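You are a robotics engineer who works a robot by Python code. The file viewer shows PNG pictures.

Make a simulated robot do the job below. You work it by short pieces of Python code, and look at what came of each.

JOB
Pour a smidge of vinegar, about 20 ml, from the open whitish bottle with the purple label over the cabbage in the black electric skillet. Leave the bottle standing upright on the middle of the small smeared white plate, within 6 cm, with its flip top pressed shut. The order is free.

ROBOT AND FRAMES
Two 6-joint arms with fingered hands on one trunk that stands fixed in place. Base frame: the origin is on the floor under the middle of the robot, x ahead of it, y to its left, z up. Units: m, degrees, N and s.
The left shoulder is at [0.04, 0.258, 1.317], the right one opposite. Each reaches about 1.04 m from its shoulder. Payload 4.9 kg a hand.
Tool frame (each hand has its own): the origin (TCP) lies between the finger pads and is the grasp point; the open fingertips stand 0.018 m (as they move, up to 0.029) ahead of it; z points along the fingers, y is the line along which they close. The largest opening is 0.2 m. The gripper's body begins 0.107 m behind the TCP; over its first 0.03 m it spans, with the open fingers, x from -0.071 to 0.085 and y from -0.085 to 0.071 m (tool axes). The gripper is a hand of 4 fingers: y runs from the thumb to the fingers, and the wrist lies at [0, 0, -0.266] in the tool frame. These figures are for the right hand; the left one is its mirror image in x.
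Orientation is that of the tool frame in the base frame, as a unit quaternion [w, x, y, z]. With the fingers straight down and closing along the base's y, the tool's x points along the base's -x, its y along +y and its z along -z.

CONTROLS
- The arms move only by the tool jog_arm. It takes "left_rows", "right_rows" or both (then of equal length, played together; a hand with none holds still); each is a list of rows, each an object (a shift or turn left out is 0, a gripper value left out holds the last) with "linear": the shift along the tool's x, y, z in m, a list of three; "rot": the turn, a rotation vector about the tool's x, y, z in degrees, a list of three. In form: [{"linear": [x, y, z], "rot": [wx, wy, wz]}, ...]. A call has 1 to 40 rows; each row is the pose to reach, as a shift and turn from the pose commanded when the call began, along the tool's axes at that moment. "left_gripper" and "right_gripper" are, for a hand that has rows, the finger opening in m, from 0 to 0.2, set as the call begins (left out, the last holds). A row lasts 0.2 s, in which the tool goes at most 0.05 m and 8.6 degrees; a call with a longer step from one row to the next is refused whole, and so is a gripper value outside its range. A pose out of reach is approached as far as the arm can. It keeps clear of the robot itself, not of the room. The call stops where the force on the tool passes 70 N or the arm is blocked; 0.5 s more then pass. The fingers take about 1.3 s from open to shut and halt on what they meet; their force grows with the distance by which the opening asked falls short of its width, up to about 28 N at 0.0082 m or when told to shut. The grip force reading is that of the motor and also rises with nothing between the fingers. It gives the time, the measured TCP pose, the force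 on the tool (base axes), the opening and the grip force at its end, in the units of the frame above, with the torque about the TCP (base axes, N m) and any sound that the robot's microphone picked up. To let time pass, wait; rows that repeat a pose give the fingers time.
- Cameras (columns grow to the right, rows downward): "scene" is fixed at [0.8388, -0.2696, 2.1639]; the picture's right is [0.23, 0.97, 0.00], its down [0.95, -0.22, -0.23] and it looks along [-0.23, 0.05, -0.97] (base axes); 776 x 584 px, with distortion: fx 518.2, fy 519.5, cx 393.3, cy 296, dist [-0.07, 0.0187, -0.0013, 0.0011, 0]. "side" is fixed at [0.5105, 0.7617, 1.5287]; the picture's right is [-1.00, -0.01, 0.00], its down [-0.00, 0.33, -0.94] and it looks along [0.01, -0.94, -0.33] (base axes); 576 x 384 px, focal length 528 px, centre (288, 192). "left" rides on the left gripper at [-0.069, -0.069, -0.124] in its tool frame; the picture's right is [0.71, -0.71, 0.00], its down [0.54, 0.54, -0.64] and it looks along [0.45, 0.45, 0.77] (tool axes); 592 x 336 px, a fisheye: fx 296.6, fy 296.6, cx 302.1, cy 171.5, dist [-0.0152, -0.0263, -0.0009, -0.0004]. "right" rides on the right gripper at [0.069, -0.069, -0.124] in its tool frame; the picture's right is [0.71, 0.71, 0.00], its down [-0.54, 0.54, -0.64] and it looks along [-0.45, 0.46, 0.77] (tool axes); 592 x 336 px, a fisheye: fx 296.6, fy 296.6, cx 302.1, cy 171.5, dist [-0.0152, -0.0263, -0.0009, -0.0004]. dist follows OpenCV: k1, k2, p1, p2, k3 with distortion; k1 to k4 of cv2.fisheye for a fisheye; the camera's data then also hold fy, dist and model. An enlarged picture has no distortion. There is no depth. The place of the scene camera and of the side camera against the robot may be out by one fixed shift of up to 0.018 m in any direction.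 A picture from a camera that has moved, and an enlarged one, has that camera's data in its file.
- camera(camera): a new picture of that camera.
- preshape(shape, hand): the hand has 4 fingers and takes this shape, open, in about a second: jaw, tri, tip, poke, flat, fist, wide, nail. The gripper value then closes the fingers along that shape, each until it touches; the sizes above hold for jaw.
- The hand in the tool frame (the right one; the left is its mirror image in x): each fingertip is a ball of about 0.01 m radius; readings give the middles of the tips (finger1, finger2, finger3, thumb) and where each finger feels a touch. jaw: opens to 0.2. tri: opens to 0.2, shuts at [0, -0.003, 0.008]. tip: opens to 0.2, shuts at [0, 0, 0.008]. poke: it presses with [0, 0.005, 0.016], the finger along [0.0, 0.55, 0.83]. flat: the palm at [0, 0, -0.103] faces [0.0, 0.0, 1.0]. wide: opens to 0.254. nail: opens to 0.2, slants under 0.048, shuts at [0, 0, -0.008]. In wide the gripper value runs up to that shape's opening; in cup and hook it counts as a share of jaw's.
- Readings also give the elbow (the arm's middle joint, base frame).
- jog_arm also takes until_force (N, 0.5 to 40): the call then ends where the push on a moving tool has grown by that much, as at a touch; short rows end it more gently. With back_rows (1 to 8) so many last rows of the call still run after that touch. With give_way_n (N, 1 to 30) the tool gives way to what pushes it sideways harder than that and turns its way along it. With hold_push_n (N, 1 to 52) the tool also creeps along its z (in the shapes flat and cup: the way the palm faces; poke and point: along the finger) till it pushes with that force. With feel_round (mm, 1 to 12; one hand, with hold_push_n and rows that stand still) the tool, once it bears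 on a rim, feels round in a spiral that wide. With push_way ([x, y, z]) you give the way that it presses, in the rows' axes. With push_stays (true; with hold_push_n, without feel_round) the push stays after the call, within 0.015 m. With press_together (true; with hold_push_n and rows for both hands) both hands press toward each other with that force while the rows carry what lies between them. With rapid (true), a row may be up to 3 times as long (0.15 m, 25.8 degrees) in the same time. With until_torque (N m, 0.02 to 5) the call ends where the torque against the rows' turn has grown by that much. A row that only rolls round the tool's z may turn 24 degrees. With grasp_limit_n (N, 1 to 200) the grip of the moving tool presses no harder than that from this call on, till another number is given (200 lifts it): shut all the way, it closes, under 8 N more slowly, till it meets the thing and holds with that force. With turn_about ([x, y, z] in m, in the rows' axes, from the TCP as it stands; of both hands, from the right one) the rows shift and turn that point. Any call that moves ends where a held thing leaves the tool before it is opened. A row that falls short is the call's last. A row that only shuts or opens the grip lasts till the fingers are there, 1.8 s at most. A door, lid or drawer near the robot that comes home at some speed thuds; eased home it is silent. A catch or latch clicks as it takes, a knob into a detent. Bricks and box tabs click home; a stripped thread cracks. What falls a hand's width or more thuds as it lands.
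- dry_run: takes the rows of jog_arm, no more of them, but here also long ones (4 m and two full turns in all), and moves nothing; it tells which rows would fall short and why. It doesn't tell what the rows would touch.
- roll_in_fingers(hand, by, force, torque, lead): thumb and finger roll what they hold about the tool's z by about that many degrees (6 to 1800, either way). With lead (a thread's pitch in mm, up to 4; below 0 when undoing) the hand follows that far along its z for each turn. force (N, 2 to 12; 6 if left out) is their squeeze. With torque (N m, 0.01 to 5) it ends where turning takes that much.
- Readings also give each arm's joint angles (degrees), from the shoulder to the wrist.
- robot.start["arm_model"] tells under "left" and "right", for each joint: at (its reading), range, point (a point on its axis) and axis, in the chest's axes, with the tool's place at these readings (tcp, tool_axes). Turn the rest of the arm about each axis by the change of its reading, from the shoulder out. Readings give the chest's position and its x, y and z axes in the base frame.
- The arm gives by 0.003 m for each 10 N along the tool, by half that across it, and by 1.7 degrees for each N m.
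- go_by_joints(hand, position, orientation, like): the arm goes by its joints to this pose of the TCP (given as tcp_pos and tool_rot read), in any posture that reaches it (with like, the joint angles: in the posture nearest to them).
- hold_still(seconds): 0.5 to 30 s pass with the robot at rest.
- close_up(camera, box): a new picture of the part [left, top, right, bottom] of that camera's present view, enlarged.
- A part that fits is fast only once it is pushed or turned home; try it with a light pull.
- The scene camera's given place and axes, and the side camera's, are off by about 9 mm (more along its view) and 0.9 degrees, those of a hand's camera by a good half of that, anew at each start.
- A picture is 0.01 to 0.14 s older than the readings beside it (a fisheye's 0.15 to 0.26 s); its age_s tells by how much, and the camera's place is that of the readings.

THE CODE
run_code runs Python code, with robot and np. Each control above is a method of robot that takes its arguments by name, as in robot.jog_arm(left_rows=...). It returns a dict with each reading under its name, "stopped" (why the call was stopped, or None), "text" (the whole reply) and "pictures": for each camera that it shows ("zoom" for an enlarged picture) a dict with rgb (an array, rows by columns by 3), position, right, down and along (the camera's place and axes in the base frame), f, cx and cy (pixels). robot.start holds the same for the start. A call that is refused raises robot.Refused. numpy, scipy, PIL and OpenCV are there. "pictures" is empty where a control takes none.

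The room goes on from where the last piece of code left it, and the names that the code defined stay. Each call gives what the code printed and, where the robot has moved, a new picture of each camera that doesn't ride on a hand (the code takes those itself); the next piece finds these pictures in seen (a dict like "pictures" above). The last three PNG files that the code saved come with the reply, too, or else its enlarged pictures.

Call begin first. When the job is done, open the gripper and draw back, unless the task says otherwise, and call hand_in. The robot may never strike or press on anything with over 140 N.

Request:
begin()

```text
The code runs in /workdir/runs/start0.
t: 0.0
left_tcp_pos: [0.3282, 0.3636, 1.2971]
left_tool_rot: [0.0, 0.0, 1.0, 0.0]
left_wrist_force: [0.0, 0.1, -0.4]
left_wrist_torque: [0.01, 0.01, -0.01]
left_gripper_width: 0.2
left_gripper_force: 0.0
left_shape: jaw
left_fingertips: [[-0.1101, -0.0004, 0.0072], [0.0008, 0.11, 0.0085], [0.1097, -0.0004, 0.0079], [0.0007, -0.1104, 0.0082]]
left_joint angles: [24.1, 135.6, 0.0, 128.6, -71.8, 102.5, -95.9]
left_elbow: [-0.0387, 0.518, 1.5719]
right_tcp_pos: [0.3517, -0.3993, 1.2969]
right_tool_rot: [0.0, 0.177, 0.984, 0.0]
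right_wrist_force: [-0.1, 0.1, 0.7]
right_wrist_torque: [0.01, 0.02, -0.02]
right_gripper_width: 0.2
right_gripper_force: 0.1
right_shape: jaw
right_fingertips: [[0.1095, -0.0003, 0.0079], [0.0004, 0.1087, 0.0082], [-0.1089, 0.0012, 0.008], [0.0003, -0.1095, 0.0076]]
right_joint angles: [22.3, 127.9, 0.0, 123.7, -82.2, 109.4, 101.1]
right_elbow: [-0.0157, -0.5525, 1.5401]
chest position: [-0.0005, 0.0001, 1.3176]
chest axes: [[1.0, 0.0, 0.0], [0.0, 1.0, 0.0], [0.0, 0.0, 1.0]]
at 0 s; pictures: scene, side
```

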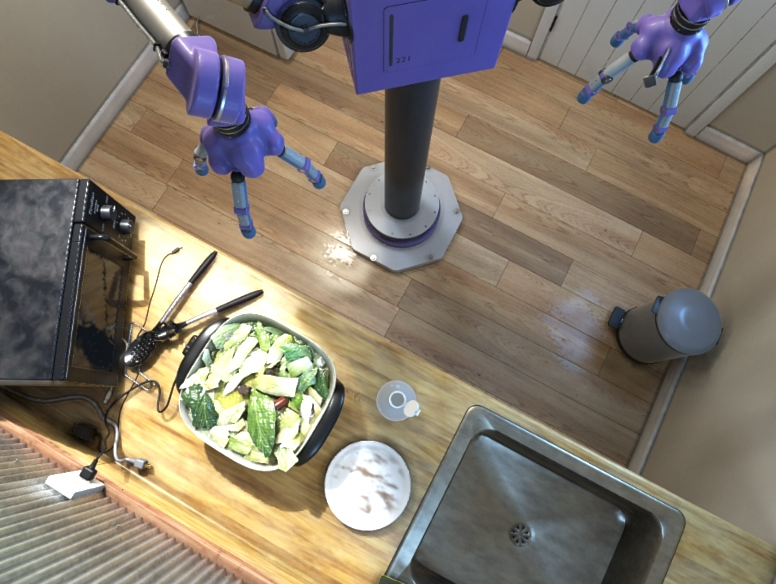

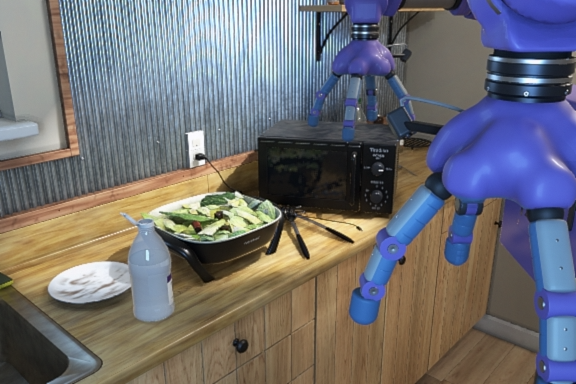

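```python
from PIL import Image
import cv2, json
print(robot.start.keys())
print(json.dumps(robot.start['arm_model'],default=str)[:3500])
for k,v in robot.start['pictures'].items():
    print(k,{a:b for a,b in v.items() if a!='rgb'})
def sv(p,name):
    Image.fromarray(p['rgb'].astype('uint8')).save(name)
r=robot.close_up(camera='scene',box=[340,350,460,440]); z1=r['pictures']['zoom']; print({a:b for a,b in z1.items() if a!='rgb'},z1['rgb'].shape); sv(z1,'a.png')
r=robot.close_up(camera='side',box=[70,195,250,335]); z2=r['pictures']['zoom']; print({a:b for a,b in z2.items() if a!='rgb'},z2['rgb'].shape); sv(z2,'b.png')
r=robot.close_up(camera='scene',box=[150,280,470,550]); z3=r['pictures']['zoom']; sv(z3,'c.png')
```

```text
dict_keys(['stopped', 'text', 't', 'left_tcp_pos', 'left_tool_rot', 'left_wrist_force', 'left_wrist_torque', 'left_gripper_width', 'left_gripper_force', 'left_shape', 'left_fingertips', 'left_joint angles', 'left_elbow', 'right_tcp_pos', 'right_tool_rot', 'right_wrist_force', 'right_wrist_torque', 'right_gripper_width', 'right_gripper_force', 'right_shape', 'right_fingertips', 'right_joint angles', 'right_elbow', 'chest position', 'chest axes', 'pictures', 'arm_model'])
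{"left": {"at": [24.07, 135.56, 0.0, 128.61, -71.84, 102.47, -95.9], "range": [[-66.0, 170.0], [-23.0, 147.0], [0.0, 0.0], [2.0, 144.0], [-164.0, 164.0], [-164.0, 164.0], [-172.0, 172.0]], "point": [[0.04, 0.1816, 0.0], [0.04, 0.2581, 0.0], [0.0074, 0.3365, 0.073], [-0.0387, 0.5194, 0.2566], [0.0864, 0.4817, 0.2704], [0.3286, 0.3635, 0.2466], [0.3286, 0.3635, 0.1916]], "axis": [[0.0, -1.0, 0.0], [0.9131, 0.0, 0.4078], [0.0, 0.0, 0.0], [0.2855, 0.714, -0.6393], [-0.8952, 0.4369, 0.0882], [-0.0891, 0.8613, 0.5002], [0.0, 0.0, 1.0]], "slides": [false, false, false, false, false, false, false], "tcp": [0.3286, 0.3635, -0.0191], "tool_axes": [[-1.0, 0.0, 0.0], [0.0, 1.0, 0.0], [0.0, 0.0, -1.0]]}, "right": {"at": [22.27, 127.85, 0.0, 123.73, -82.18, 109.42, 101.11], "range": [[-66.0, 170.0], [-23.0, 147.0], [0.0, 0.0], [2.0, 144.0], [-164.0, 164.0], [-164.0, 164.0], [-172.0, 172.0]], "point": [[0.04, -0.1817, 0.0], [0.04, -0.2581, 0.0], [0.014, -0.3465, 0.0636], [-0.0164, -0.5528, 0.2243], [0.1085, -0.5185, 0.2467], [0.3516, -0.3999, 0.2466], [0.3517, -0.3998, 0.1916]], "axis": [[0.0, -1.0, 0.0], [-0.9254, 0.0, -0.3789], [0.0, 0.0, 0.0], [-0.2992, 0.6136, 0.7307], [0.8988, 0.4384, -0.0002], [0.1394, 0.855, -0.4996], [0.0005, 0.0006, -1.0]], "slides": [false, false, false, false, false, false, false], "tcp": [0.3518, -0.3997, -0.0191], "tool_axes": [[-0.9375, 0.3479, -0.0002], [0.3479, 0.9375, 0.0007], [0.0005, 0.0006, -1.0]]}}
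scene {'position': array([ 0.8388, -0.2696,  2.1639]), 'right': array([0.2264, 0.974 , 0.    ]), 'down': array([ 0.9473, -0.2202, -0.2328]), 'along': array([-0.2268,  0.0527, -0.9725]), 'f': 518.2, 'cx': 393.3, 'cy': 296.0, 'fy': 519.5, 'dist': array([-0.07  ,  0.0187, -0.0013,  0.0011,  0.    ]), 'model': 'radial', 'age_s': 0.027}
right {'position': array([ 0.2644, -0.4415,  1.4223]), 'right': array([-0.4162,  0.9093, -0.0017]), 'down': array([0.6956, 0.3194, 0.6436]), 'along': array([ 0.5857,  0.2667, -0.7654]), 'f': 296.6, 'cx': 302.1, 'cy': 171.5, 'fy': 296.6, 'dist': array([-0.0152, -0.0263, -0.0009, -0.0004]), 'model': 'fisheye', 'age_s': 0.234}
left {'position': array([0.3971, 0.2945, 1.4215]), 'right': array([-7.077e-01, -7.065e-01, -2.000e-04]), 'down': array([-0.5412,  0.542 ,  0.643 ]), 'along': array([-0.4542,  0.4551, -0.7659]), 'f': 296.6, 'cx': 302.1, 'cy': 171.5, 'fy': 296.6, 'dist': array([-0.0152, -0.0263, -0.0009, -0.0004]), 'model': 'fisheye', 'age_s': 0.187}
side {'position': array([0.5105, 0.7617, 1.5287]), 'right': array([-0.9999, -0.0107,  0.    ]), 'down': array([-0.0035,  0.3279, -0.9447]), 'along': array([ 0.0101, -0.9446, -0.328 ]), 'f': 527.5, 'cx': 288.0, 'cy': 192.0, 'age_s': 0.02}
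{'position': array([ 0.8388, -0.2696,  2.1639]), 'right': array([0.2264, 0.974 , 0.    ]), 'down': array([ 0.9473, -0.2202, -0.2328]), 'along': array([-0.2268,  0.0527, -0.9725]), 'f': 3327.0, 'cx': 344.8, 'cy': -345.9, 'age_s': 0.027} (584, 776, 3)
{'position': array([0.5105, 0.7617, 1.5287]), 'right': array([-0.9999, -0.0107,  0.    ]), 'down': array([-0.0035,  0.3279, -0.9447]), 'along': array([ 0.0101, -0.9446, -0.328 ]), 'f': 1446.9, 'cx': 639.1, 'cy': -8.2, 'age_s': 0.02} (384, 576, 3)
at 0 s; pictures: a.png, b.png, c.png
```

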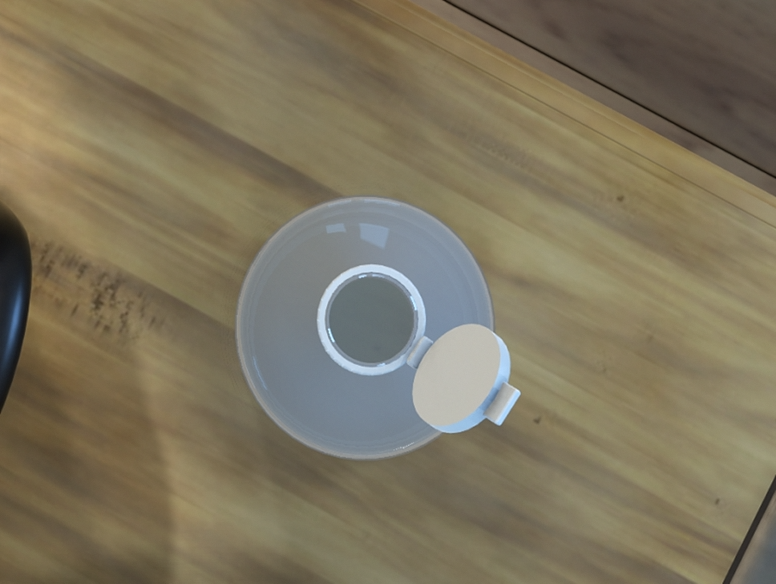

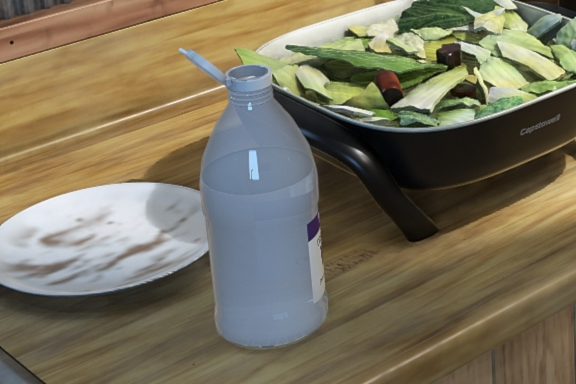

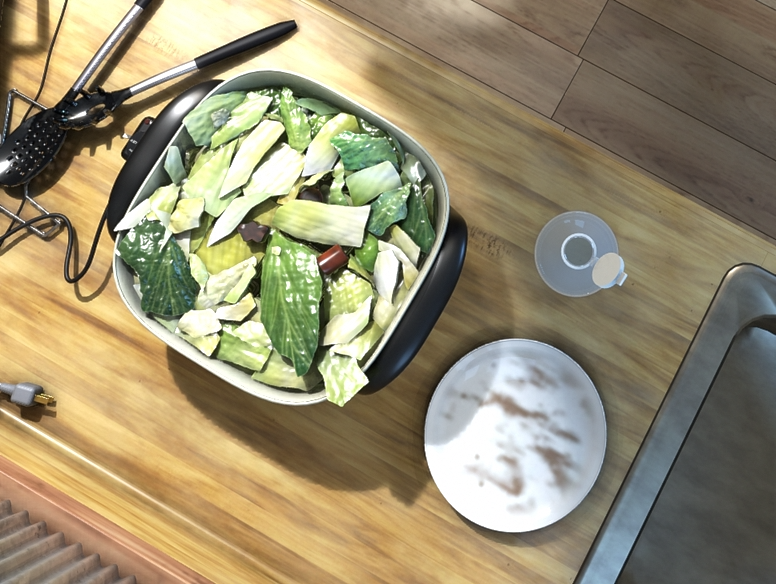

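```python
from scipy.spatial.transform import Rotation as Rot
np.set_printoptions(precision=4,suppress=True,linewidth=160)
def ray(p,u,v):
    f=p['f']; fy=p.get('fy',f)
    K=np.array([[f,0,p['cx']],[0,fy,p['cy']],[0,0,1.]])
    pt=np.array([[[u,v]]],float)
    if p.get('model')=='fisheye': x,y=cv2.fisheye.undistortPoints(pt,K,np.array(p['dist']))[0,0]
    elif 'dist' in p: x,y=cv2.undistortPoints(pt,K,np.array(p['dist']))[0,0]
    else: x,y=(u-p['cx'])/f,(v-p['cy'])/fy
    d=x*np.array(p['right'])+y*np.array(p['down'])+np.array(p['along'])
    return np.array(p['position']),d/np.linalg.norm(d)
def proj(p,P):
    P=np.atleast_2d(P).astype(float); Q=(P-p['position'])@np.array([p['right'],p['down'],p['along']]).T
    f=p['f']; fy=p.get('fy',f)
    K=np.array([[f,0,p['cx']],[0,fy,p['cy']],[0,0,1.]])
    if p.get('model')=='fisheye': return cv2.fisheye.projectPoints(Q[:,None],np.zeros(3),np.zeros(3),K,np.array(p['dist']))[0][:,0]
    return cv2.projectPoints(Q[:,None],np.zeros(3),np.zeros(3),K,np.array(p.get('dist',np.zeros(5))))[0][:,0]
def tri(*rays):
    A=np.zeros((3,3));b=np.zeros(3)
    for o,d in rays:
        M=np.eye(3)-np.outer(d,d);A+=M;b+=M@o
    P=np.linalg.solve(A,b)
    return P,[round(float(np.linalg.norm(np.cross(P-o,d))),4) for o,d in rays]
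def onz(p,u,v,z):
    o,d=ray(p,u,v); return o+d*(z-o[2])/d[2]
S=robot.start['pictures']
print('mouth',tri(ray(z1,371,320),ray(z2,248,73)))
print('tab',tri(ray(z1,510,408),ray(z2,182,50)))
print('base',tri(ray(z1,363,327),ray(z2,271,320)))
print('plate',tri(ray(S['scene'],367,485),ray(S['side'],92,281)))
print('sausage',tri(ray(z3,331,260),ray(z2,388,84)))
print('fingertips')
for h in ['left','right']:
    q=robot.start[h+'_tool_rot'];R=Rot.from_quat([*q[1:],q[0]]).as_matrix()
    T=np.array(robot.start[h+'_fingertips'])@R.T+robot.start[h+'_tcp_pos']
    print(h,T,proj(S['scene'],T),proj(S['side'],T))
sv(S['left'],'a.png');sv(S['right'],'b.png')
```

```text
mouth (array([ 0.8096, -0.2505,  1.1122]), [0.0077, 0.0077])
tab (array([ 0.8454, -0.2161,  1.144 ]), [0.0079, 0.0079])
base (array([ 0.8068, -0.2496,  0.8989]), [0.0106, 0.0106])
plate (array([ 0.9797, -0.358 ,  0.9138]), [0.0117, 0.0117])
sausage (array([ 0.7552, -0.5047,  0.997 ]), [0.0072, 0.0072])
fingertips
left [[0.4383 0.3632 1.2899]
 [0.3274 0.4736 1.2886]
 [0.2185 0.3632 1.2892]
 [0.3275 0.2532 1.2889]] [[666.7962 131.4295]
 [697.0734  73.3333]
 [627.8083  37.4601]
 [594.7534  92.8155]] [[376.8307 302.5829]
 [569.3458 392.9927]
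 [633.6936 304.7392]
 [466.4001 249.2274]]
right [[ 0.249  -0.3614  1.289 ]
 [ 0.3892 -0.2973  1.2887]
 [ 0.4542 -0.4361  1.2889]
 [ 0.3133 -0.5018  1.2893]] [[276.7489 120.268 ]
 [323.5508 178.5368]
 [255.2514 227.0855]
 [209.0369 165.6925]] [[414.9157 126.6185]
 [352.9042 133.2277]
 [318.1437 119.592 ]
 [375.5274 114.1413]]
at 0 s; pictures: a.png, b.png
```

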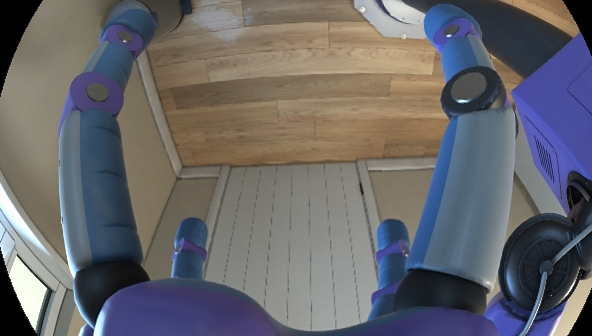

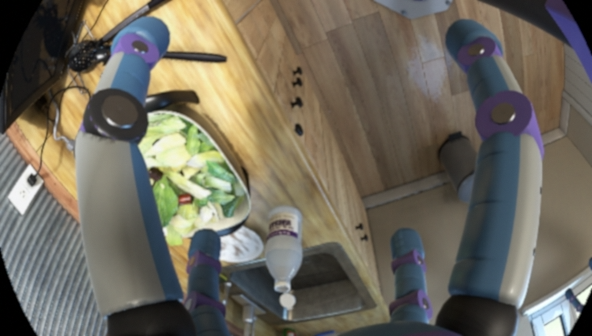

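```python
import time
# keep enlarged views of the hands for calibration
cal0={}
for nm,cam,box in [('sr','scene',[180,110,350,250]),('sl','scene',[560,10,720,150]),('dr','side',[290,60,430,160])]:
    cal0[nm]=robot.close_up(camera=cam,box=box)['pictures']['zoom']
sv(cal0['sr'],'a.png');sv(cal0['sl'],'b.png');sv(cal0['dr'],'c.png')
for sh in ['tri','tip','poke','flat','fist','wide','jaw']:
    r=robot.preshape(shape=sh,hand='left'); print(sh,r['left_gripper_width'],np.array(r['left_fingertips']).round(3).tolist())
    if sh in('tri','tip','jaw'):
        for w in [0.14,0.09,0.04,0.2]:
            r=robot.jog_arm(left_rows=[{}]*3,left_gripper=w); print('   ',w,r['left_gripper_width'],np.array(r['left_fingertips']).round(3).tolist())
print(r['text'])
```

```text
tri 0.2 [[-0.11, -0.0, 0.007], [0.001, 0.11, 0.008], [0.11, -0.0, 0.008], [0.001, -0.11, 0.008]]
    0.14 0.1393 [[-0.079, 0.0, 0.008], [-0.001, 0.079, 0.008], [0.079, 0.0, 0.008], [0.0, -0.079, 0.007]]
    0.09 0.089 [[-0.055, -0.0, 0.008], [0.0, 0.054, 0.008], [0.054, 0.0, 0.008], [0.0, -0.055, 0.008]]
    0.04 0.0392 [[-0.03, -0.0, 0.008], [-0.001, 0.029, 0.008], [0.029, -0.0, 0.008], [0.0, -0.03, 0.008]]
    0.2 0.1992 [[-0.11, 0.0, 0.008], [0.0, 0.11, 0.008], [0.11, 0.0, 0.008], [0.0, -0.11, 0.008]]
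tip 0.1992 [[-0.144, 0.001, -0.012], [0.0, 0.11, 0.008], [0.144, -0.001, -0.012], [0.0, -0.11, 0.008]]
    0.14 0.1398 [[-0.145, -0.0, -0.014], [0.001, 0.079, 0.008], [0.146, 0.0, -0.014], [0.0, -0.081, 0.008]]
    0.09 0.09 [[-0.147, 0.0, -0.013], [-0.0, 0.054, 0.008], [0.146, -0.001, -0.013], [-0.0, -0.056, 0.008]]
    0.04 0.0405 [[-0.144, 0.0, -0.011], [-0.0, 0.029, 0.008], [0.144, 0.0, -0.011], [0.0, -0.03, 0.009]]
    0.2 0.1999 [[-0.143, -0.0, -0.011], [0.0, 0.11, 0.008], [0.143, -0.0, -0.011], [-0.0, -0.11, 0.008]]
poke 0.0 [[-0.032, 0.0, -0.035], [0.0, 0.03, -0.037], [0.032, 0.0, -0.036], [0.0, 0.005, 0.005]]
flat 0.1951 [[-0.033, 0.005, 0.018], [0.0, 0.035, 0.019], [0.033, 0.002, 0.019], [0.0, 0.028, -0.01]]
fist 0.0 [[0.015, 0.008, -0.043], [0.001, -0.008, -0.014], [-0.016, -0.007, -0.032], [0.001, 0.015, -0.06]]
wide 0.2174 [[-0.106, 0.005, 0.008], [-0.004, 0.105, 0.009], [0.111, -0.003, 0.006], [-0.001, -0.13, -0.007]]
jaw 0.2001 [[-0.112, -0.001, 0.007], [-0.0, 0.111, 0.008], [0.11, 0.0, 0.008], [0.001, -0.109, 0.008]]
    0.14 0.1396 [[-0.078, -0.0, 0.008], [-0.0, 0.079, 0.008], [0.079, 0.0, 0.007], [0.0, -0.08, 0.009]]
    0.09 0.0885 [[-0.054, -0.001, 0.008], [0.0, 0.053, 0.008], [0.054, 0.0, 0.008], [0.0, -0.054, 0.008]]
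    0.04 0.0388 [[-0.03, -0.0, 0.009], [-0.0, 0.03, 0.008], [0.03, -0.0, 0.008], [-0.0, -0.03, 0.008]]
    0.2 0.1995 [[-0.11, -0.0, 0.009], [0.001, 0.11, 0.008], [0.11, -0.0, 0.007], [0.0, -0.11, 0.008]]
t: 29.4
left_tcp_pos: [0.3282, 0.3636, 1.2971]
left_tool_rot: [0.0, 0.0, 1.0, 0.0]
left_wrist_force: [-0.9, -0.3, 0.2]
left_mean force: [-0.09, -0.07, -0.06]
left_wrist_torque: [-0.04, -0.02, -0.01]
left_gripper_width: 0.1995
left_gripper_force: 0.0
left_shape: jaw
left_fingertips: [[-0.1095, -0.0002, 0.0086], [0.0006, 0.1104, 0.0078], [0.1104, -0.0003, 0.0069], [0.0005, -0.1105, 0.0085]]
left_joint angles: [24.1, 135.6, 0.0, 128.6, -71.8, 102.5, -95.9]
left_elbow: [-0.0391, 0.5198, 1.5747]
right_tcp_pos: [0.3517, -0.3993, 1.2969]
right_tool_rot: [0.0, 0.177, 0.984, 0.0]
right_wrist_force: [0.6, -0.5, -1.0]
right_mean force: [0.09, 0.14, -0.13]
right_wrist_torque: [0.02, -0.01, -0.03]
right_gripper_width: 0.2
right_gripper_force: 0.0
right_shape: jaw
right_fingertips: [[0.1095, -0.0003, 0.0079], [0.0004, 0.1087, 0.0082], [-0.1089, 0.0012, 0.008], [0.0003, -0.1095, 0.0076]]
right_joint angles: [22.3, 127.9, 0.0, 123.7, -82.2, 109.4, 101.1]
right_elbow: [-0.0157, -0.5525, 1.5401]
left joints allow a turn about the tool's z of: [70.0, -260.0]
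chest position: [-0.0005, 0.0001, 1.3176]
chest axes: [[1.0, 0.0, 0.0], [0.0, 1.0, 0.0], [0.0, 0.0, 1.0]]
at 29 s; pictures: scene, side, a.png, b.png, c.png
```

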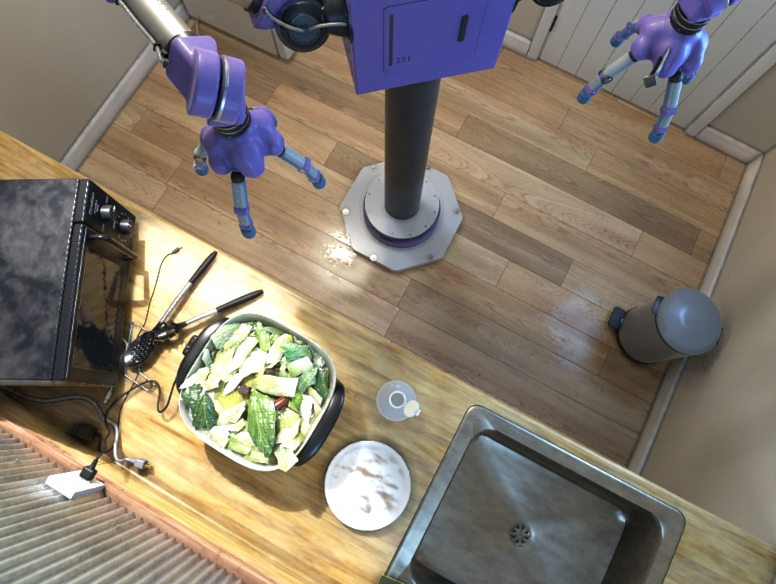

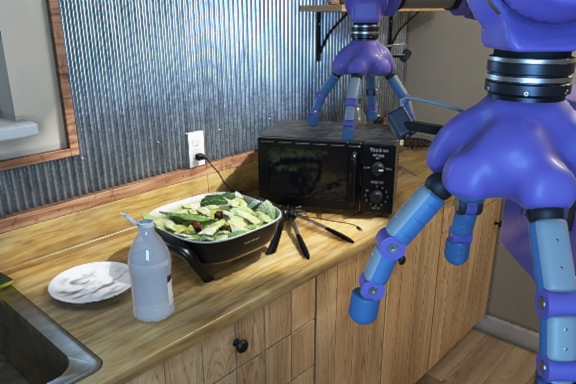

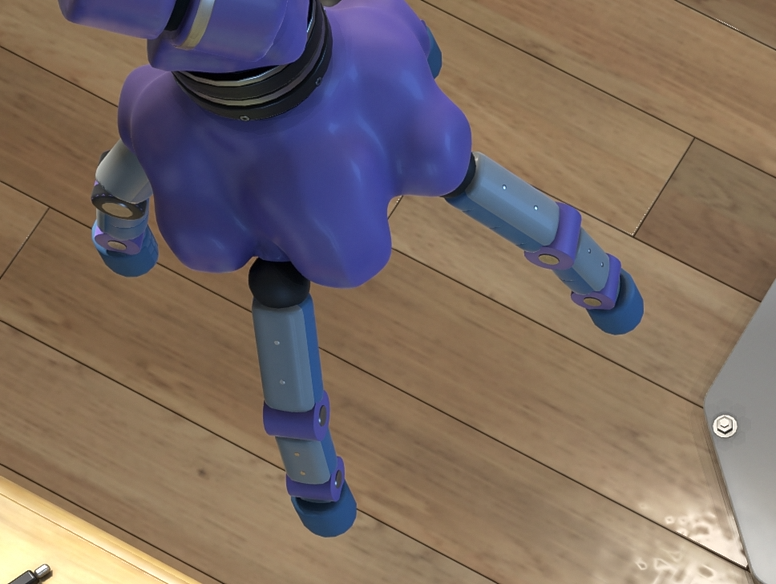

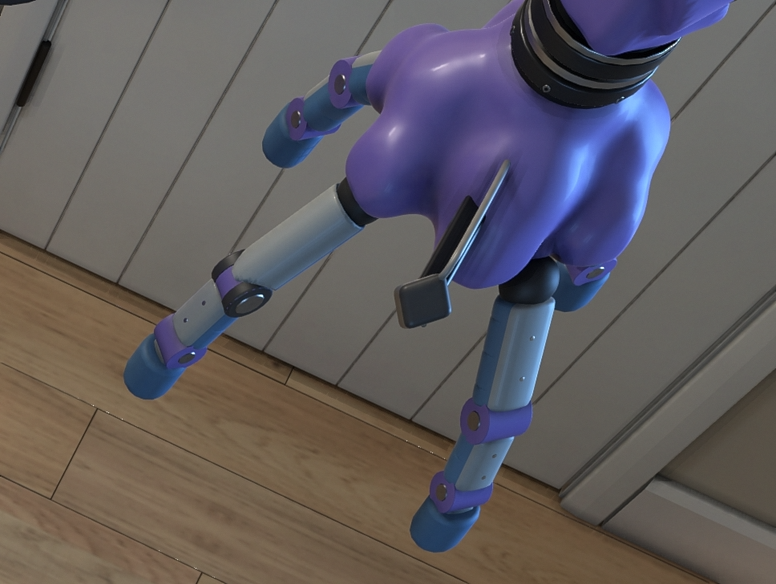

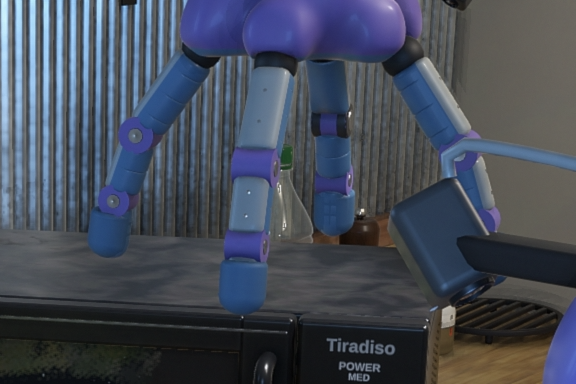

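```python
from scipy.optimize import least_squares
AM=robot.start['arm_model']; CH=np.array(robot.start['chest position'])
def fk(h,q,pts=False):
    m=AM[h]; R=np.eye(3); t=np.zeros(3); P=[]
    for i in range(7):
        p=np.array(m['point'][i]); a=np.array(m['axis'][i]); P.append(R@p+t+CH)
        if np.linalg.norm(a)<.1: continue
        Ri=Rot.from_rotvec(a/np.linalg.norm(a)*np.radians(q[i]-m['at'][i])).as_matrix()
        t=R@(p-Ri@p)+t; R=R@Ri
    Rt=R@Rot.from_matrix(np.array(m['tool_axes']).T).as_matrix(); pt=R@np.array(m['tcp'])+t+CH
    return (pt,Rt,np.array(P)) if pts else (pt,Rt)
IDX=[0,1,3,4,5,6]
def ik(h,p,R,q0):
    rg=np.array(AM[h]['range'])[IDX]
    def full(x):
        q=np.zeros(7);q[IDX]=x;return q
    def f(x):
        a,B=fk(h,full(x)); return np.r_[a-p,0.3*Rot.from_matrix(B@R.T).as_rotvec()]
    s=least_squares(f,np.clip(np.array(q0,float)[IDX],rg[:,0]+.01,rg[:,1]-.01),bounds=(rg[:,0],rg[:,1]))
    return full(s.x),np.linalg.norm(s.fun)
def ikall(h,p,R,n=25):
    rg=np.array(AM[h]['range']);out=[];rs=np.random.RandomState(0)
    for i in range(n):
        q,e=ik(h,p,R,rs.uniform(rg[:,0],rg[:,1]+1e-9))
        if e<1e-3 and not any(np.abs(q-o).max()<2 for o in out): out.append(q)
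    return out
def ori(az,pitch,roll,h='right'):
    # roll 0: hand camera on top; positive roll = clockwise seen from behind (top goes to the right)
    a,b=np.radians([az,pitch]); z=np.array([np.cos(a)*np.cos(b),np.sin(a)*np.cos(b),-np.sin(b)])
    rt=np.array([np.sin(a),-np.cos(a),0]); up=np.cross(rt,z)
    if h=='right': x=(rt+up)/2**.5; y=(rt-up)/2**.5
    else: x=(rt-up)/2**.5; y=(-rt-up)/2**.5
    R=np.c_[x,y,z]; assert np.linalg.det(R)>.99
    return R@Rot.from_euler('z',roll,degrees=True).as_matrix()
def q2R(q): return Rot.from_quat([*q[1:],q[0]]).as_matrix()
def R2q(R): q=Rot.from_matrix(R).as_quat(); return [float(q[3]),*map(float,q[:3])]
for roll in [0,-90]:
  for nm,p,o in [('grasp',[.81,-.25,.99],(-20,15,roll)),('plate',[.98,-.36,1.0],(-22,15,roll)),('pour',[.76,-.42,1.15],(-20,5,roll+70))]:
    print(roll,nm)
    for q in ikall('right',np.array(p),ori(*o),14): print('   ',q.round(0),fk('right',q,True)[2][3])
```

```text
0 grasp
    [ 17. -13.   0.  89. 122.  43. -22.] [ 0.1776 -0.1718  0.9802]
0 plate
    [  49.    0.    0.   41.  -46.  -30. -161.] [ 0.3441 -0.2611  1.0996]
    [ 49.   0.   0.  41. 119.  30.   4.] [ 0.3441 -0.2612  1.0995]
0 pour
    [ 15.  15.   0. 110. 146.  54.  41.] [ 0.1639 -0.3566  0.9783]
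    [  15.   15.    0.  110.   -6.  -54. -110.] [ 0.164  -0.3563  0.9782]
-90 grasp
    [ 17. -13.   0.  89. -36. -43.  90.] [ 0.1777 -0.1716  0.9803]
    [  17.  -13.    0.   89.  122.   43. -112.] [ 0.1776 -0.1718  0.9802]
-90 plate
    [ 49.   0.   0.  41. -46. -30. 109.] [ 0.3441 -0.2611  1.0996]
    [ 49.   0.   0.  41. 119.  30. -86.] [ 0.3441 -0.2612  1.0995]
-90 pour
    [ 15.  15.   0. 110.  -6. -54. 160.] [ 0.164  -0.3563  0.9782]
    [ 15.  15.   0. 110. 146.  54. -49.] [ 0.1639 -0.3567  0.9783]
at 29 s; pictures: none, as the robot has not moved
```

```python
q0=np.array(robot.start['right_joint angles'])
pT=np.array([.62,-.30,1.32]); RT=ori(-5,10,-90)
sols=ikall('right',pT,RT,30)
for q in sols:
    print(q.round(0))
    for s in np.linspace(0,1,9):
        p,R,P=fk('right',q0+(q-q0)*s,True); print('   tcp',p,'wrist',P[5],'elbow',P[3])
for nm,uv in [('edge1',(80,170)),('edge2',(300,293)),('edge3',(440,368)),('edge4',(700,507)),('sinkcorner',(470,408)),('sink2',(385,578))]:
    print(nm,onz(S['scene'],uv[0]+6,uv[1]-3,0.90))
for nm,uv in [('mw1',(88,180)),('mw2',(55,385))]:
    print(nm,onz(S['scene'],uv[0]+6,uv[1]-3,1.16))
```

```text
[  24.   13.    0.  140.   34. -102.   88.]
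   tcp [ 0.3515 -0.3999  1.2989] wrist [ 0.351  -0.3998  1.5646] elbow [-0.0171 -0.5525  1.5421]
   tcp [ 0.4221 -0.2974  1.2906] wrist [ 0.3601 -0.4114  1.5226] elbow [ 0.0129 -0.6003  1.4675]
   tcp [ 0.4694 -0.2015  1.3532] wrist [ 0.3685 -0.411   1.4818] elbow [ 0.0471 -0.6265  1.3844]
   tcp [ 0.4997 -0.1659  1.4564] wrist [ 0.3751 -0.4003  1.4451] elbow [ 0.0833 -0.6295  1.2982]
   tcp [ 0.5291 -0.2031  1.5418] wrist [ 0.379  -0.3815  1.4145] elbow [ 0.1193 -0.6091  1.2143]
   tcp [ 0.5668 -0.2779  1.5621] wrist [ 0.3795 -0.3572  1.3911] elbow [ 0.1528 -0.5666  1.138 ]
   tcp [ 0.6057 -0.336   1.5095] wrist [ 0.3763 -0.33    1.3755] elbow [ 0.1816 -0.5046  1.074 ]
   tcp [ 0.628  -0.3424  1.4145] wrist [ 0.3695 -0.3025  1.3675] elbow [ 0.2037 -0.4271  1.0265]
   tcp [ 0.62 -0.3   1.32] wrist [ 0.3593 -0.2771  1.3662] elbow [ 0.2177 -0.339   0.9982]
[  24.   13.    0.  140.  150.  102. -156.]
   tcp [ 0.3515 -0.3999  1.2989] wrist [ 0.351  -0.3998  1.5646] elbow [-0.0171 -0.5525  1.5421]
   tcp [ 0.2873 -0.2552  1.3203] wrist [ 0.3601 -0.4113  1.5226] elbow [ 0.0129 -0.6003  1.4676]
   tcp [ 0.22   -0.1958  1.4346] wrist [ 0.3685 -0.411   1.4819] elbow [ 0.047  -0.6265  1.3846]
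   tcp [ 0.1891 -0.252   1.5635] wrist [ 0.3751 -0.4003  1.4453] elbow [ 0.0832 -0.6296  1.2986]
   tcp [ 0.2235 -0.3856  1.63  ] wrist [ 0.3789 -0.3816  1.4146] elbow [ 0.1191 -0.6093  1.2147]
   tcp [ 0.3239 -0.5133  1.599 ] wrist [ 0.3795 -0.3573  1.3912] elbow [ 0.1526 -0.567   1.1385]
   tcp [ 0.4584 -0.5535  1.4937] wrist [ 0.3763 -0.3301  1.3755] elbow [ 0.1813 -0.5052  1.0745]
   tcp [ 0.5739 -0.4721  1.3785] wrist [ 0.3695 -0.3027  1.3674] elbow [ 0.2035 -0.4279  1.0268]
   tcp [ 0.62 -0.3   1.32] wrist [ 0.3593 -0.2773  1.3661] elbow [ 0.2175 -0.3399  0.9983]
edge1 [-0.0005 -0.9419  0.9   ]
edge2 [ 0.4791 -0.412   0.9   ]
edge3 [ 0.741  -0.1152  0.9   ]
edge4 [1.2021 0.4026 0.9   ]
sinkcorner [ 0.8504 -0.0687  0.9   ]
sink2 [ 1.1743 -0.3534  0.9   ]
mw1 [ 0.2006 -0.7877  1.16  ]
mw2 [ 0.6263 -0.8941  1.16  ]
at 29 s; pictures: none, as the robot has not moved
```

```python
last=r
def st(h='right',r=None):
    r=r or last; return np.array(r[h+'_tcp_pos']),q2R(r[h+'_tool_rot'])
def brief(r,h='right'):
    ks=[k for k in r if k.startswith(h) and k not in (h+'_shape',)]
    print('t',r['t'],'stopped',r['stopped'])
    for k in ks: print('  ',k,r[k])
    for l in r['text'].split('\n'):
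        if not l.startswith(('left_','right_','chest','t:')): print('  >',l)
last=robot.go_by_joints(hand='right',position=pT.tolist(),orientation=R2q(RT),like=[24,13,0,140,34,-102,88])
brief(last)
c=robot.camera(camera='right')['pictures']['right']; sv(c,'a.png')
```

```text
Traceback (most recent call last):
  File "code6", line 11, in <module>
    last=robot.go_by_joints(hand='right',position=pT.tolist(),orientation=R2q(RT),like=[24,13,0,140,34,-102,88])
Refused: it found no way there; nothing moved
at 29 s; pictures: scene, side
```

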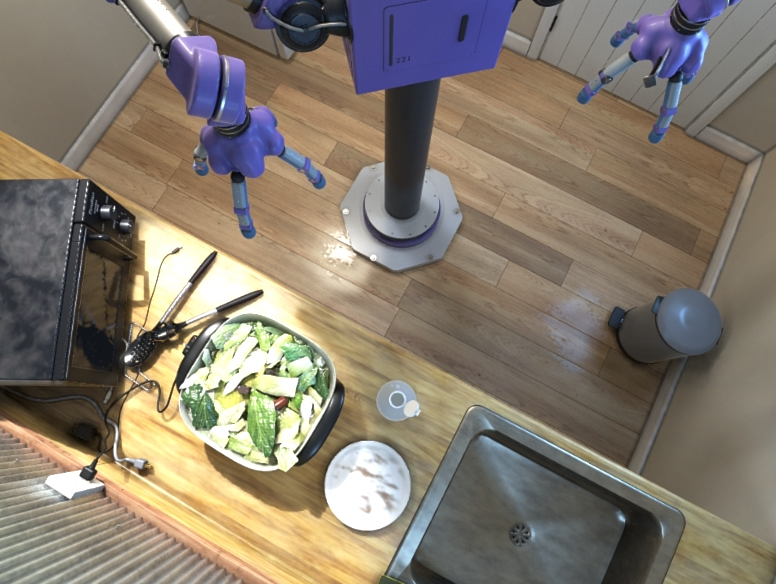

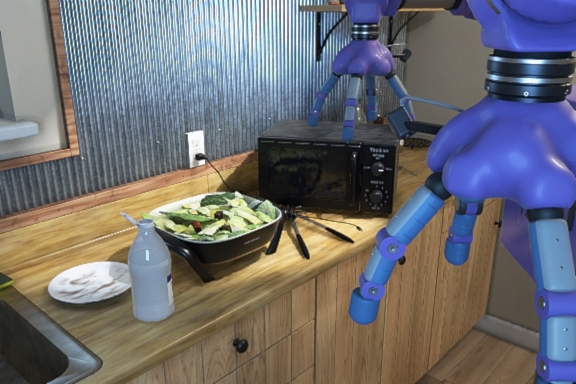

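```python
qT=sols[0]
for s in [0.3,0.65,1.0]:
    q=q0+(qT-q0)*s; p,R=fk('right',q)
    last=robot.go_by_joints(hand='right',position=p.tolist(),orientation=R2q(R),like=q.tolist())
    print(s,q.round(0),last['right_joint angles'],last['right_tcp_pos'],last['stopped'])
brief(last)
c=robot.camera(camera='right')['pictures']['right']; sv(c,'a.png')
```

```text
Traceback (most recent call last):
  File "code7", line 5, in <module>
    last=robot.go_by_joints(hand='right',position=p.tolist(),orientation=R2q(R),like=q.tolist())
Refused: it found no way there; nothing moved
at 29 s; pictures: scene, side
```

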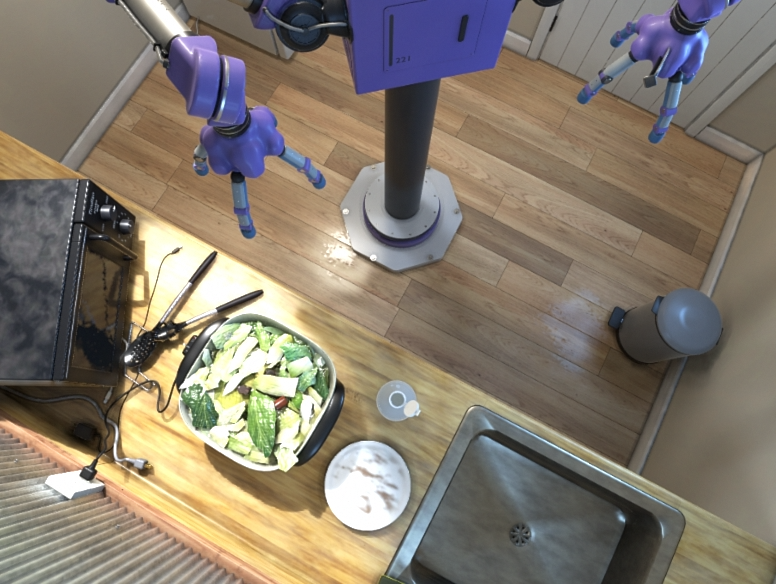

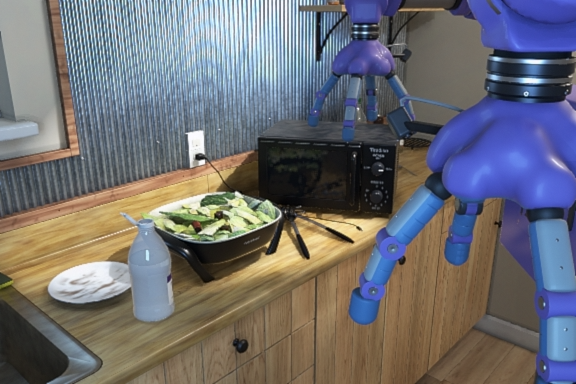

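```python
def rel(p0,R0,p,R):
    return {'linear':(R0.T@(p-p0)).tolist(),'rot':np.degrees(Rot.from_matrix(R0.T@R).as_rotvec()).tolist()}
def dry(h,poses):
    p0,R0=st(h); r=robot.dry_run(**{h+'_rows':[rel(p0,R0,np.array(p),R) for p,R in poses]}); return r['text']
print(dry('right',[(pT,RT)]))
for s in [0.1,0.2,0.3,0.4]:
    q=q0+(qT-q0)*s; p,R=fk('right',q); print(s,q.round(0),dry('right',[(p,R)]))
print(dry('right',[([.7,-.45,1.3],ori(-5,10,-90))]))
print(dry('right',[([.7,-.45,1.3],ori(-5,10,0))]))
```

```text
right hand would fall short: row 1 (row 1: the arm can't take that pose from this posture; short by 0.223 m and 105.0 degrees; another posture of the arm reaches the last pose)
right fingertips at the last pose, as now bent (base frame): [[0.648, -0.225, 1.396], [0.634, -0.379, 1.396], [0.608, -0.376, 1.244], [0.621, -0.222, 1.243]]
0.1 [ 22. 116.   0. 125. -71.  88. 100.] every row is in reach
right fingertips at the last pose, as now bent (base frame): [[0.305, -0.304, 1.263], [0.418, -0.216, 1.319], [0.518, -0.331, 1.298], [0.405, -0.42, 1.241]]
0.2 [ 23. 105.   0. 127. -59.  67.  98.] every row is in reach
right fingertips at the last pose, as now bent (base frame): [[0.355, -0.221, 1.275], [0.434, -0.149, 1.386], [0.556, -0.239, 1.357], [0.478, -0.311, 1.246]]
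0.3 [ 23.  93.   0. 129. -47.  46.  97.] right hand would fall short: row 1 (row 1: the arm can't take that pose from this posture; short by 0.117 m and 34.0 degrees; another posture of the arm reaches the last pose)
right fingertips at the last pose, as now bent (base frame): [[0.397, -0.147, 1.334], [0.443, -0.123, 1.479], [0.575, -0.196, 1.449], [0.529, -0.221, 1.303]]
0.4 [ 23.  82.   0. 130. -36.  25.  96.] right hand would fall short: row 1 (row 1: the arm can't take that pose from this posture; short by 0.219 m and 66.0 degrees; another posture of the arm reaches the last pose)
right fingertips at the last pose, as now bent (base frame): [[0.432, -0.109, 1.423], [0.453, -0.145, 1.571], [0.586, -0.214, 1.535], [0.566, -0.178, 1.386]]
right hand would fall short: row 1 (row 1: the arm can't take that pose from this posture; short by 0.282 m and 108.0 degrees; another posture of the arm reaches the last pose)
right fingertips at the last pose, as now bent (base frame): [[0.728, -0.375, 1.376], [0.715, -0.529, 1.375], [0.688, -0.526, 1.224], [0.701, -0.372, 1.223]]
right hand would fall short: row 1 (row 1: joint 2 at its end (1 is at the shoulder); short by 0.315 m and 141.0 degrees; another posture of the arm reaches the last pose)
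right fingertips at the last pose, as now bent (base frame): [[0.715, -0.529, 1.375], [0.688, -0.526, 1.224], [0.701, -0.373, 1.224], [0.728, -0.375, 1.376]]
at 29 s; pictures: scene, side
```

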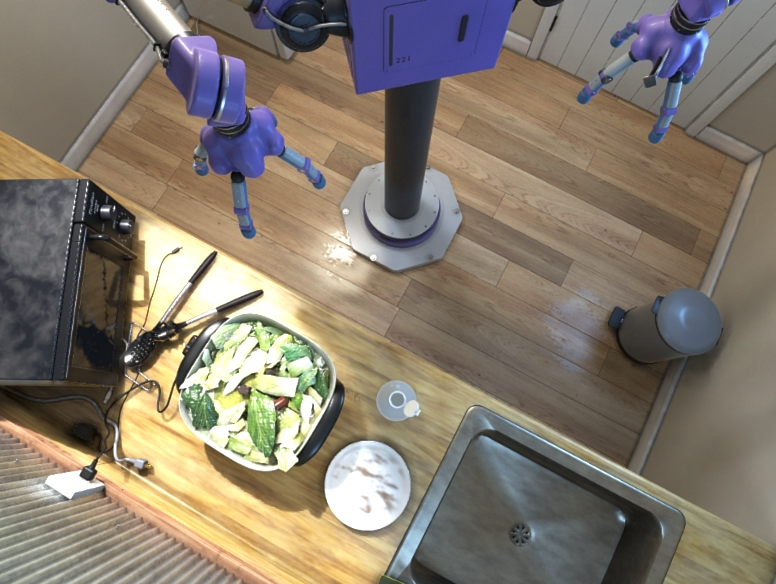

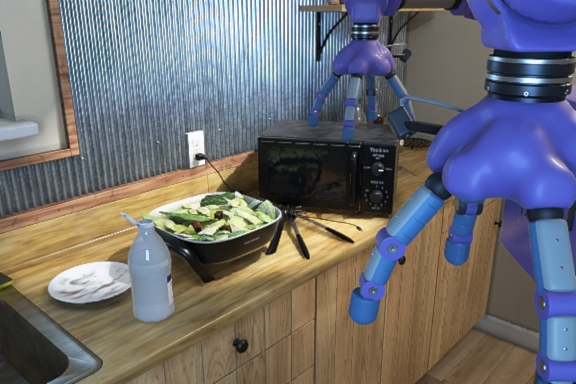

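```python
def goq(h,q):
    global last
    p,R=fk(h,np.array(q,float))
    try:
        last=robot.go_by_joints(hand=h,position=p.tolist(),orientation=R2q(R),like=[float(x) for x in q])
        print('ok',np.round(q),'->',last[h+'_joint angles'],last[h+'_tcp_pos'],last['stopped']); return True
    except robot.Refused as e:
        print('refused',np.round(q),p,e); return False
if goq('right',q0+(qT-q0)*0.2):
    for q in [q0+(qT-q0)*0.65,[23,60,0,130,-20,-45,95],[23,65,0,125,-59,60,98],[23,50,0,125,-59,60,98]]:
        if goq('right',q): break
```

```text
ok [ 23. 105.   0. 127. -59.  67.  98.] -> [22.7, 105.0, 0.0, 127.0, -58.8, 67.1, 98.2] [0.4536, -0.2352, 1.3196] None
refused [ 23.  53.   0. 135.  -7. -28.  92.] [ 0.5749 -0.2924  1.5569] it found no way there; nothing moved
refused [ 23  60   0 130 -20 -45  95] [ 0.5928 -0.4036  1.5707] it found no way there; nothing moved
ok [ 23  65   0 125 -59  60  98] -> [1.1, 115.6, 0.0, 124.8, 16.6, 53.7, 36.9] [0.4742, -0.1542, 1.3832] None
at 34 s; pictures: scene, side
```

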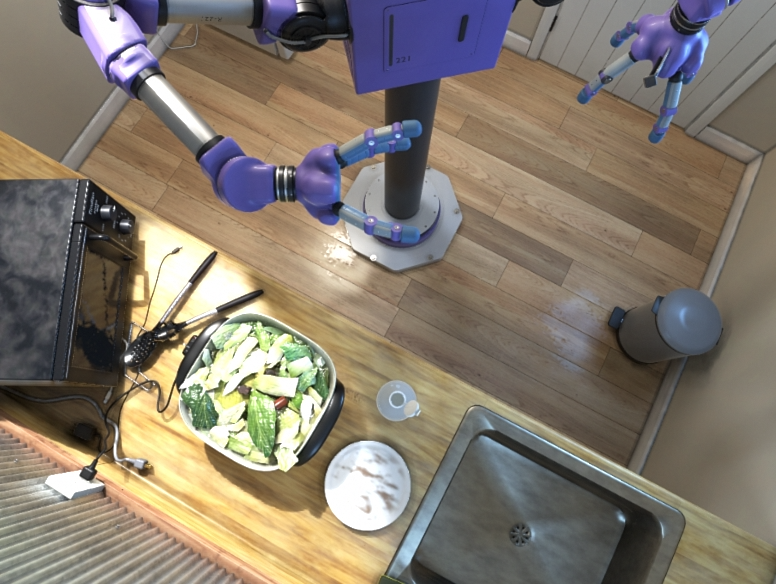

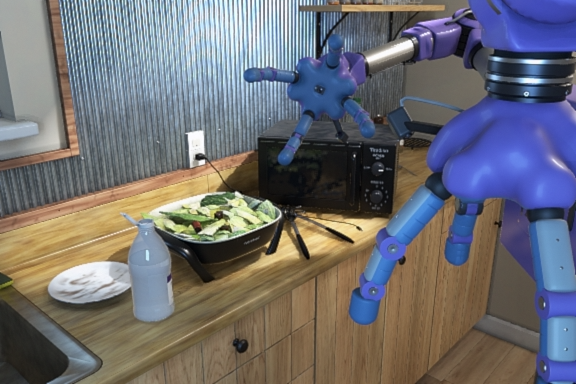

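```python
for q in [[45,112,0,120,16,54,37],[70,110,0,110,16,54,37],[70,70,0,110,16,54,37],[70,35,0,110,16,54,37]]:
    p,R,P=fk('right',np.array(q,float),True); print(q,'tcp',p,'wrist',P[5],'elbow',P[3])
if goq('right',[45,112,0,120,16,54,37]) and goq('right',[70,110,0,110,16,54,37]):
    goq('right',[70,70,0,110,16,54,37])
```

```text
[45, 112, 0, 120, 16, 54, 37] tcp [ 0.3169 -0.1914  1.7047] wrist [ 0.2642 -0.4459  1.6497] elbow [-0.0361 -0.604   1.4396]
[70, 110, 0, 110, 16, 54, 37] tcp [ 0.1206 -0.2712  1.856 ] wrist [ 0.0963 -0.5098  1.7416] elbow [-0.0692 -0.6087  1.3921]
[70, 70, 0, 110, 16, 54, 37] tcp [ 0.1524 -0.3376  1.8445] wrist [ 0.2685 -0.5098  1.6789] elbow [ 0.1707 -0.6087  1.3047]
[70, 35, 0, 110, 16, 54, 37] tcp [ 0.2078 -0.3657  1.8243] wrist [ 0.3887 -0.4117  1.6351] elbow [ 0.338  -0.472   1.2438]
ok [ 45 112   0 120  16  54  37] -> [44.9, 112.4, 0.0, 119.9, 16.7, 54.2, 36.5] [0.3167, -0.19, 1.7048] None
ok [ 70 110   0 110  16  54  37] -> [69.7, 110.5, 0.0, 109.8, 16.7, 54.5, 36.3] [0.1189, -0.2718, 1.8559] None
ok [ 70  70   0 110  16  54  37] -> [44.5, 111.3, 0.0, 109.7, 46.4, 92.0, -2.2] [0.1522, -0.337, 1.8443] None
at 42 s; pictures: scene, side
```

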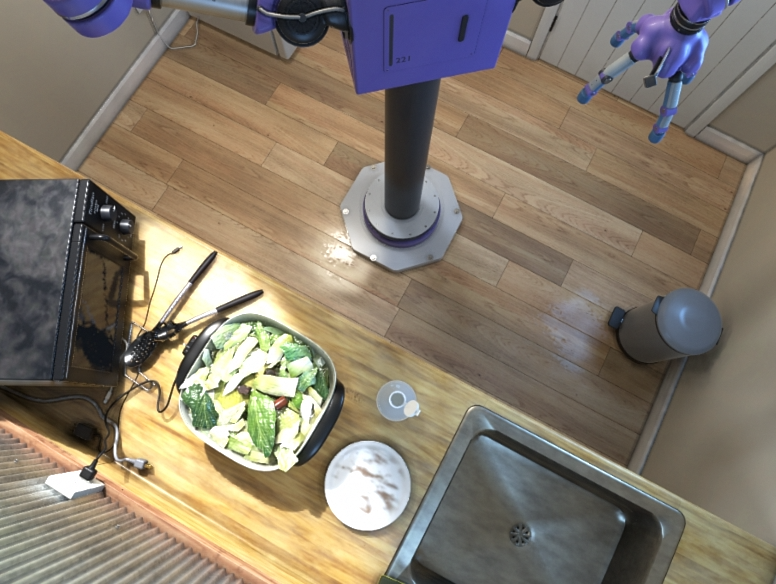

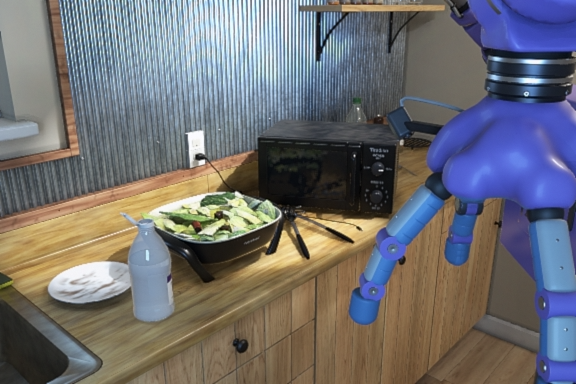

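```python
def pathdev(h,qa,qb):
    qa=np.array(qa,float);qb=np.array(qb,float)
    P=np.array([fk(h,qa+(qb-qa)*s)[0] for s in np.linspace(0,1,21)])
    a,b=P[0],P[-1]; t=np.clip((P-a)@(b-a)/((b-a)@(b-a)),0,1)
    return round(np.linalg.norm(P-a-t[:,None]*(b-a),axis=1).max(),3), round(min(a[2],b[2])-P[:,2].min(),3)
qc=last['right_joint angles']
for q in [[60,25,0,110,46,92,-2],[70,20,0,110,46,60,-2],[50,25,0,110,46,40,-2]]:
    print(pathdev('right',qc,q))
    if goq('right',q): break
```

```text
(np.float64(0.083), np.float64(0.0))
refused [ 60  25   0 110  46  92  -2] [ 0.3127 -0.5581  1.6778] it found no way there; nothing moved
(np.float64(0.07), np.float64(0.008))
refused [ 70  20   0 110  46  60  -2] [ 0.2716 -0.4713  1.8087] it found no way there; nothing moved
(np.float64(0.073), np.float64(0.0))
refused [ 50  25   0 110  46  40  -2] [ 0.4614 -0.4199  1.7407] it found no way there; nothing moved
at 42 s; pictures: scene, side
```

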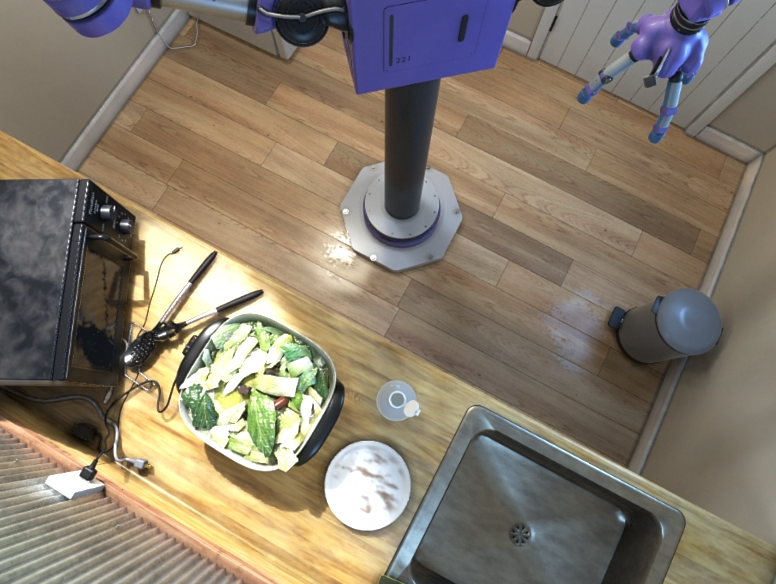

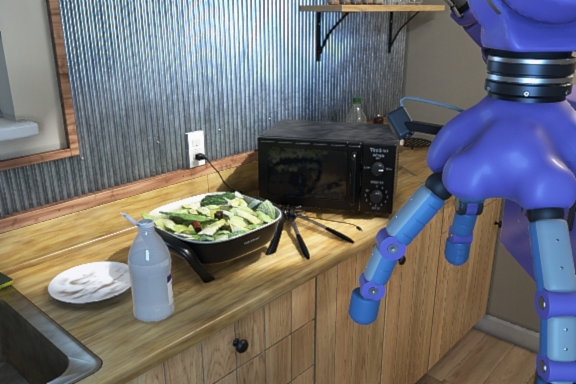

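```python
def dryq(h,qs):
    qc=np.array(last[h+'_joint angles']); pa,Ra=fk(h,qc)
    rows=[rel(pa,Ra,*fk(h,np.array(q,float))) for q in qs]
    return robot.dry_run(**{h+'_rows':rows})['text'].split('\n')[0]
qc=np.array(last['right_joint angles'])
for end in [105,100,96,93,90,85,75,60,45,30,20]:
    qs=[np.r_[qc[0],a,qc[2:]] for a in np.linspace(qc[1],end,max(2,int((qc[1]-end)/3)+1))[1:]]
    print(end,len(qs),dryq('right',qs))
```

```text
105 2 every row is in reach
100 3 every row is in reach
96 5 every row is in reach
93 6 every row is in reach
90 7 every row is in reach
85 8 every row is in reach
75 12 right hand would fall short: row 8 (row 8: the arm can't take that pose from this posture; short by 0.017 m and 3.0 degrees; another posture of the arm reaches the last pose)
60 17 right hand would fall short: row 8 (row 8: the arm can't take that pose from this posture; short by 0.017 m and 3.0 degrees; another posture of the arm reaches the last pose)
45 22 right hand would fall short: row 8 (row 8: the arm can't take that pose from this posture; short by 0.017 m and 3.0 degrees; another posture of the arm reaches the last pose)
30 27 right hand would fall short: row 8 (row 8: the arm can't take that pose from this posture; short by 0.009 m and 1.0 degrees; another posture of the arm reaches the last pose)
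20 30 every row is in reach
at 42 s; pictures: scene, side
```

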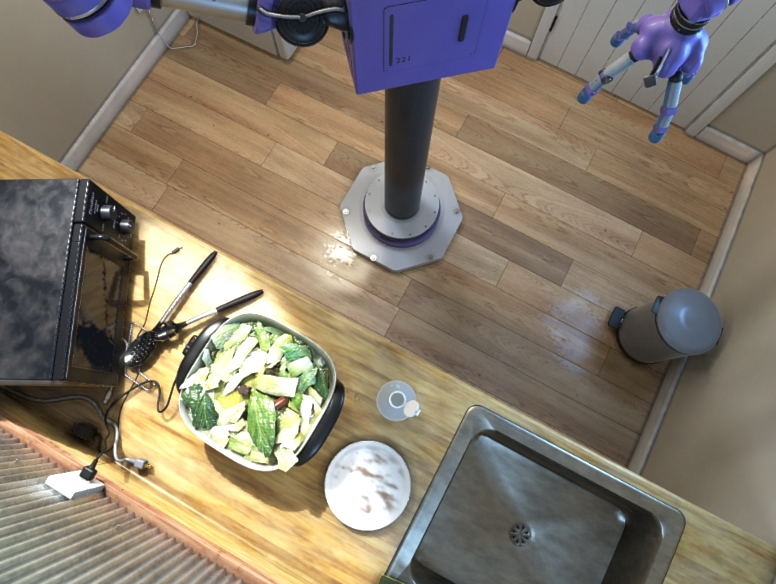

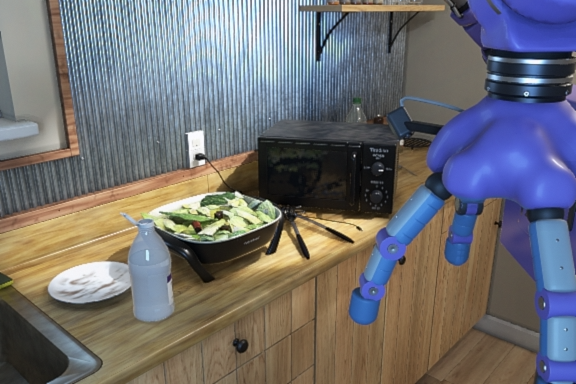

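```python
def jogq(h,qs,**kw):
    global last
    qc=np.array(last[h+'_joint angles']); pa,Ra=fk(h,qc)
    rows=[rel(pa,Ra,*fk(h,np.array(q,float))) for q in qs]
    last=robot.jog_arm(**{h+'_rows':rows},**kw); return last
qs=[np.r_[qc[0],a,qc[2:]] for a in np.linspace(qc[1],20,31)[1:]]
jogq('right',qs[:14]); brief(last)
```

```text
t 43.6 stopped None
   right_tcp_pos [0.1838, -0.4322, 1.814]
   right_tool_rot [0.437, -0.353, 0.028, 0.827]
   right_wrist_force [0.0, 0.0, -0.2]
   right_wrist_torque [-0.02, -0.01, 0.0]
   right_gripper_width 0.2
   right_gripper_force 0.0
   right_fingertips [[0.1095, -0.0003, 0.0079], [0.0004, 0.1087, 0.0082], [-0.1089, 0.0012, 0.008], [0.0003, -0.1095, 0.0076]]
   right_joint angles [45.0, 90.6, 0.0, 109.9, 46.6, 90.6, -1.8]
   right_elbow [0.0604, -0.6308, 1.3404]
   right hand out of reach, approached as far as the arm can row 7 (row 7: the arm can't take that pose from this posture; short by 0.009 m and 1.0 degrees)
   right joints allow a turn about the tool's z of [180.0, -170.0]
  > right hand out of reach, approached as far as the arm can: row 7 (row 7: the arm can't take that pose from this posture; short by 0.009 m and 1.0 degrees)
  > right joints allow a turn about the tool's z of: [180.0, -170.0]
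at 44 s; pictures: scene, side
```

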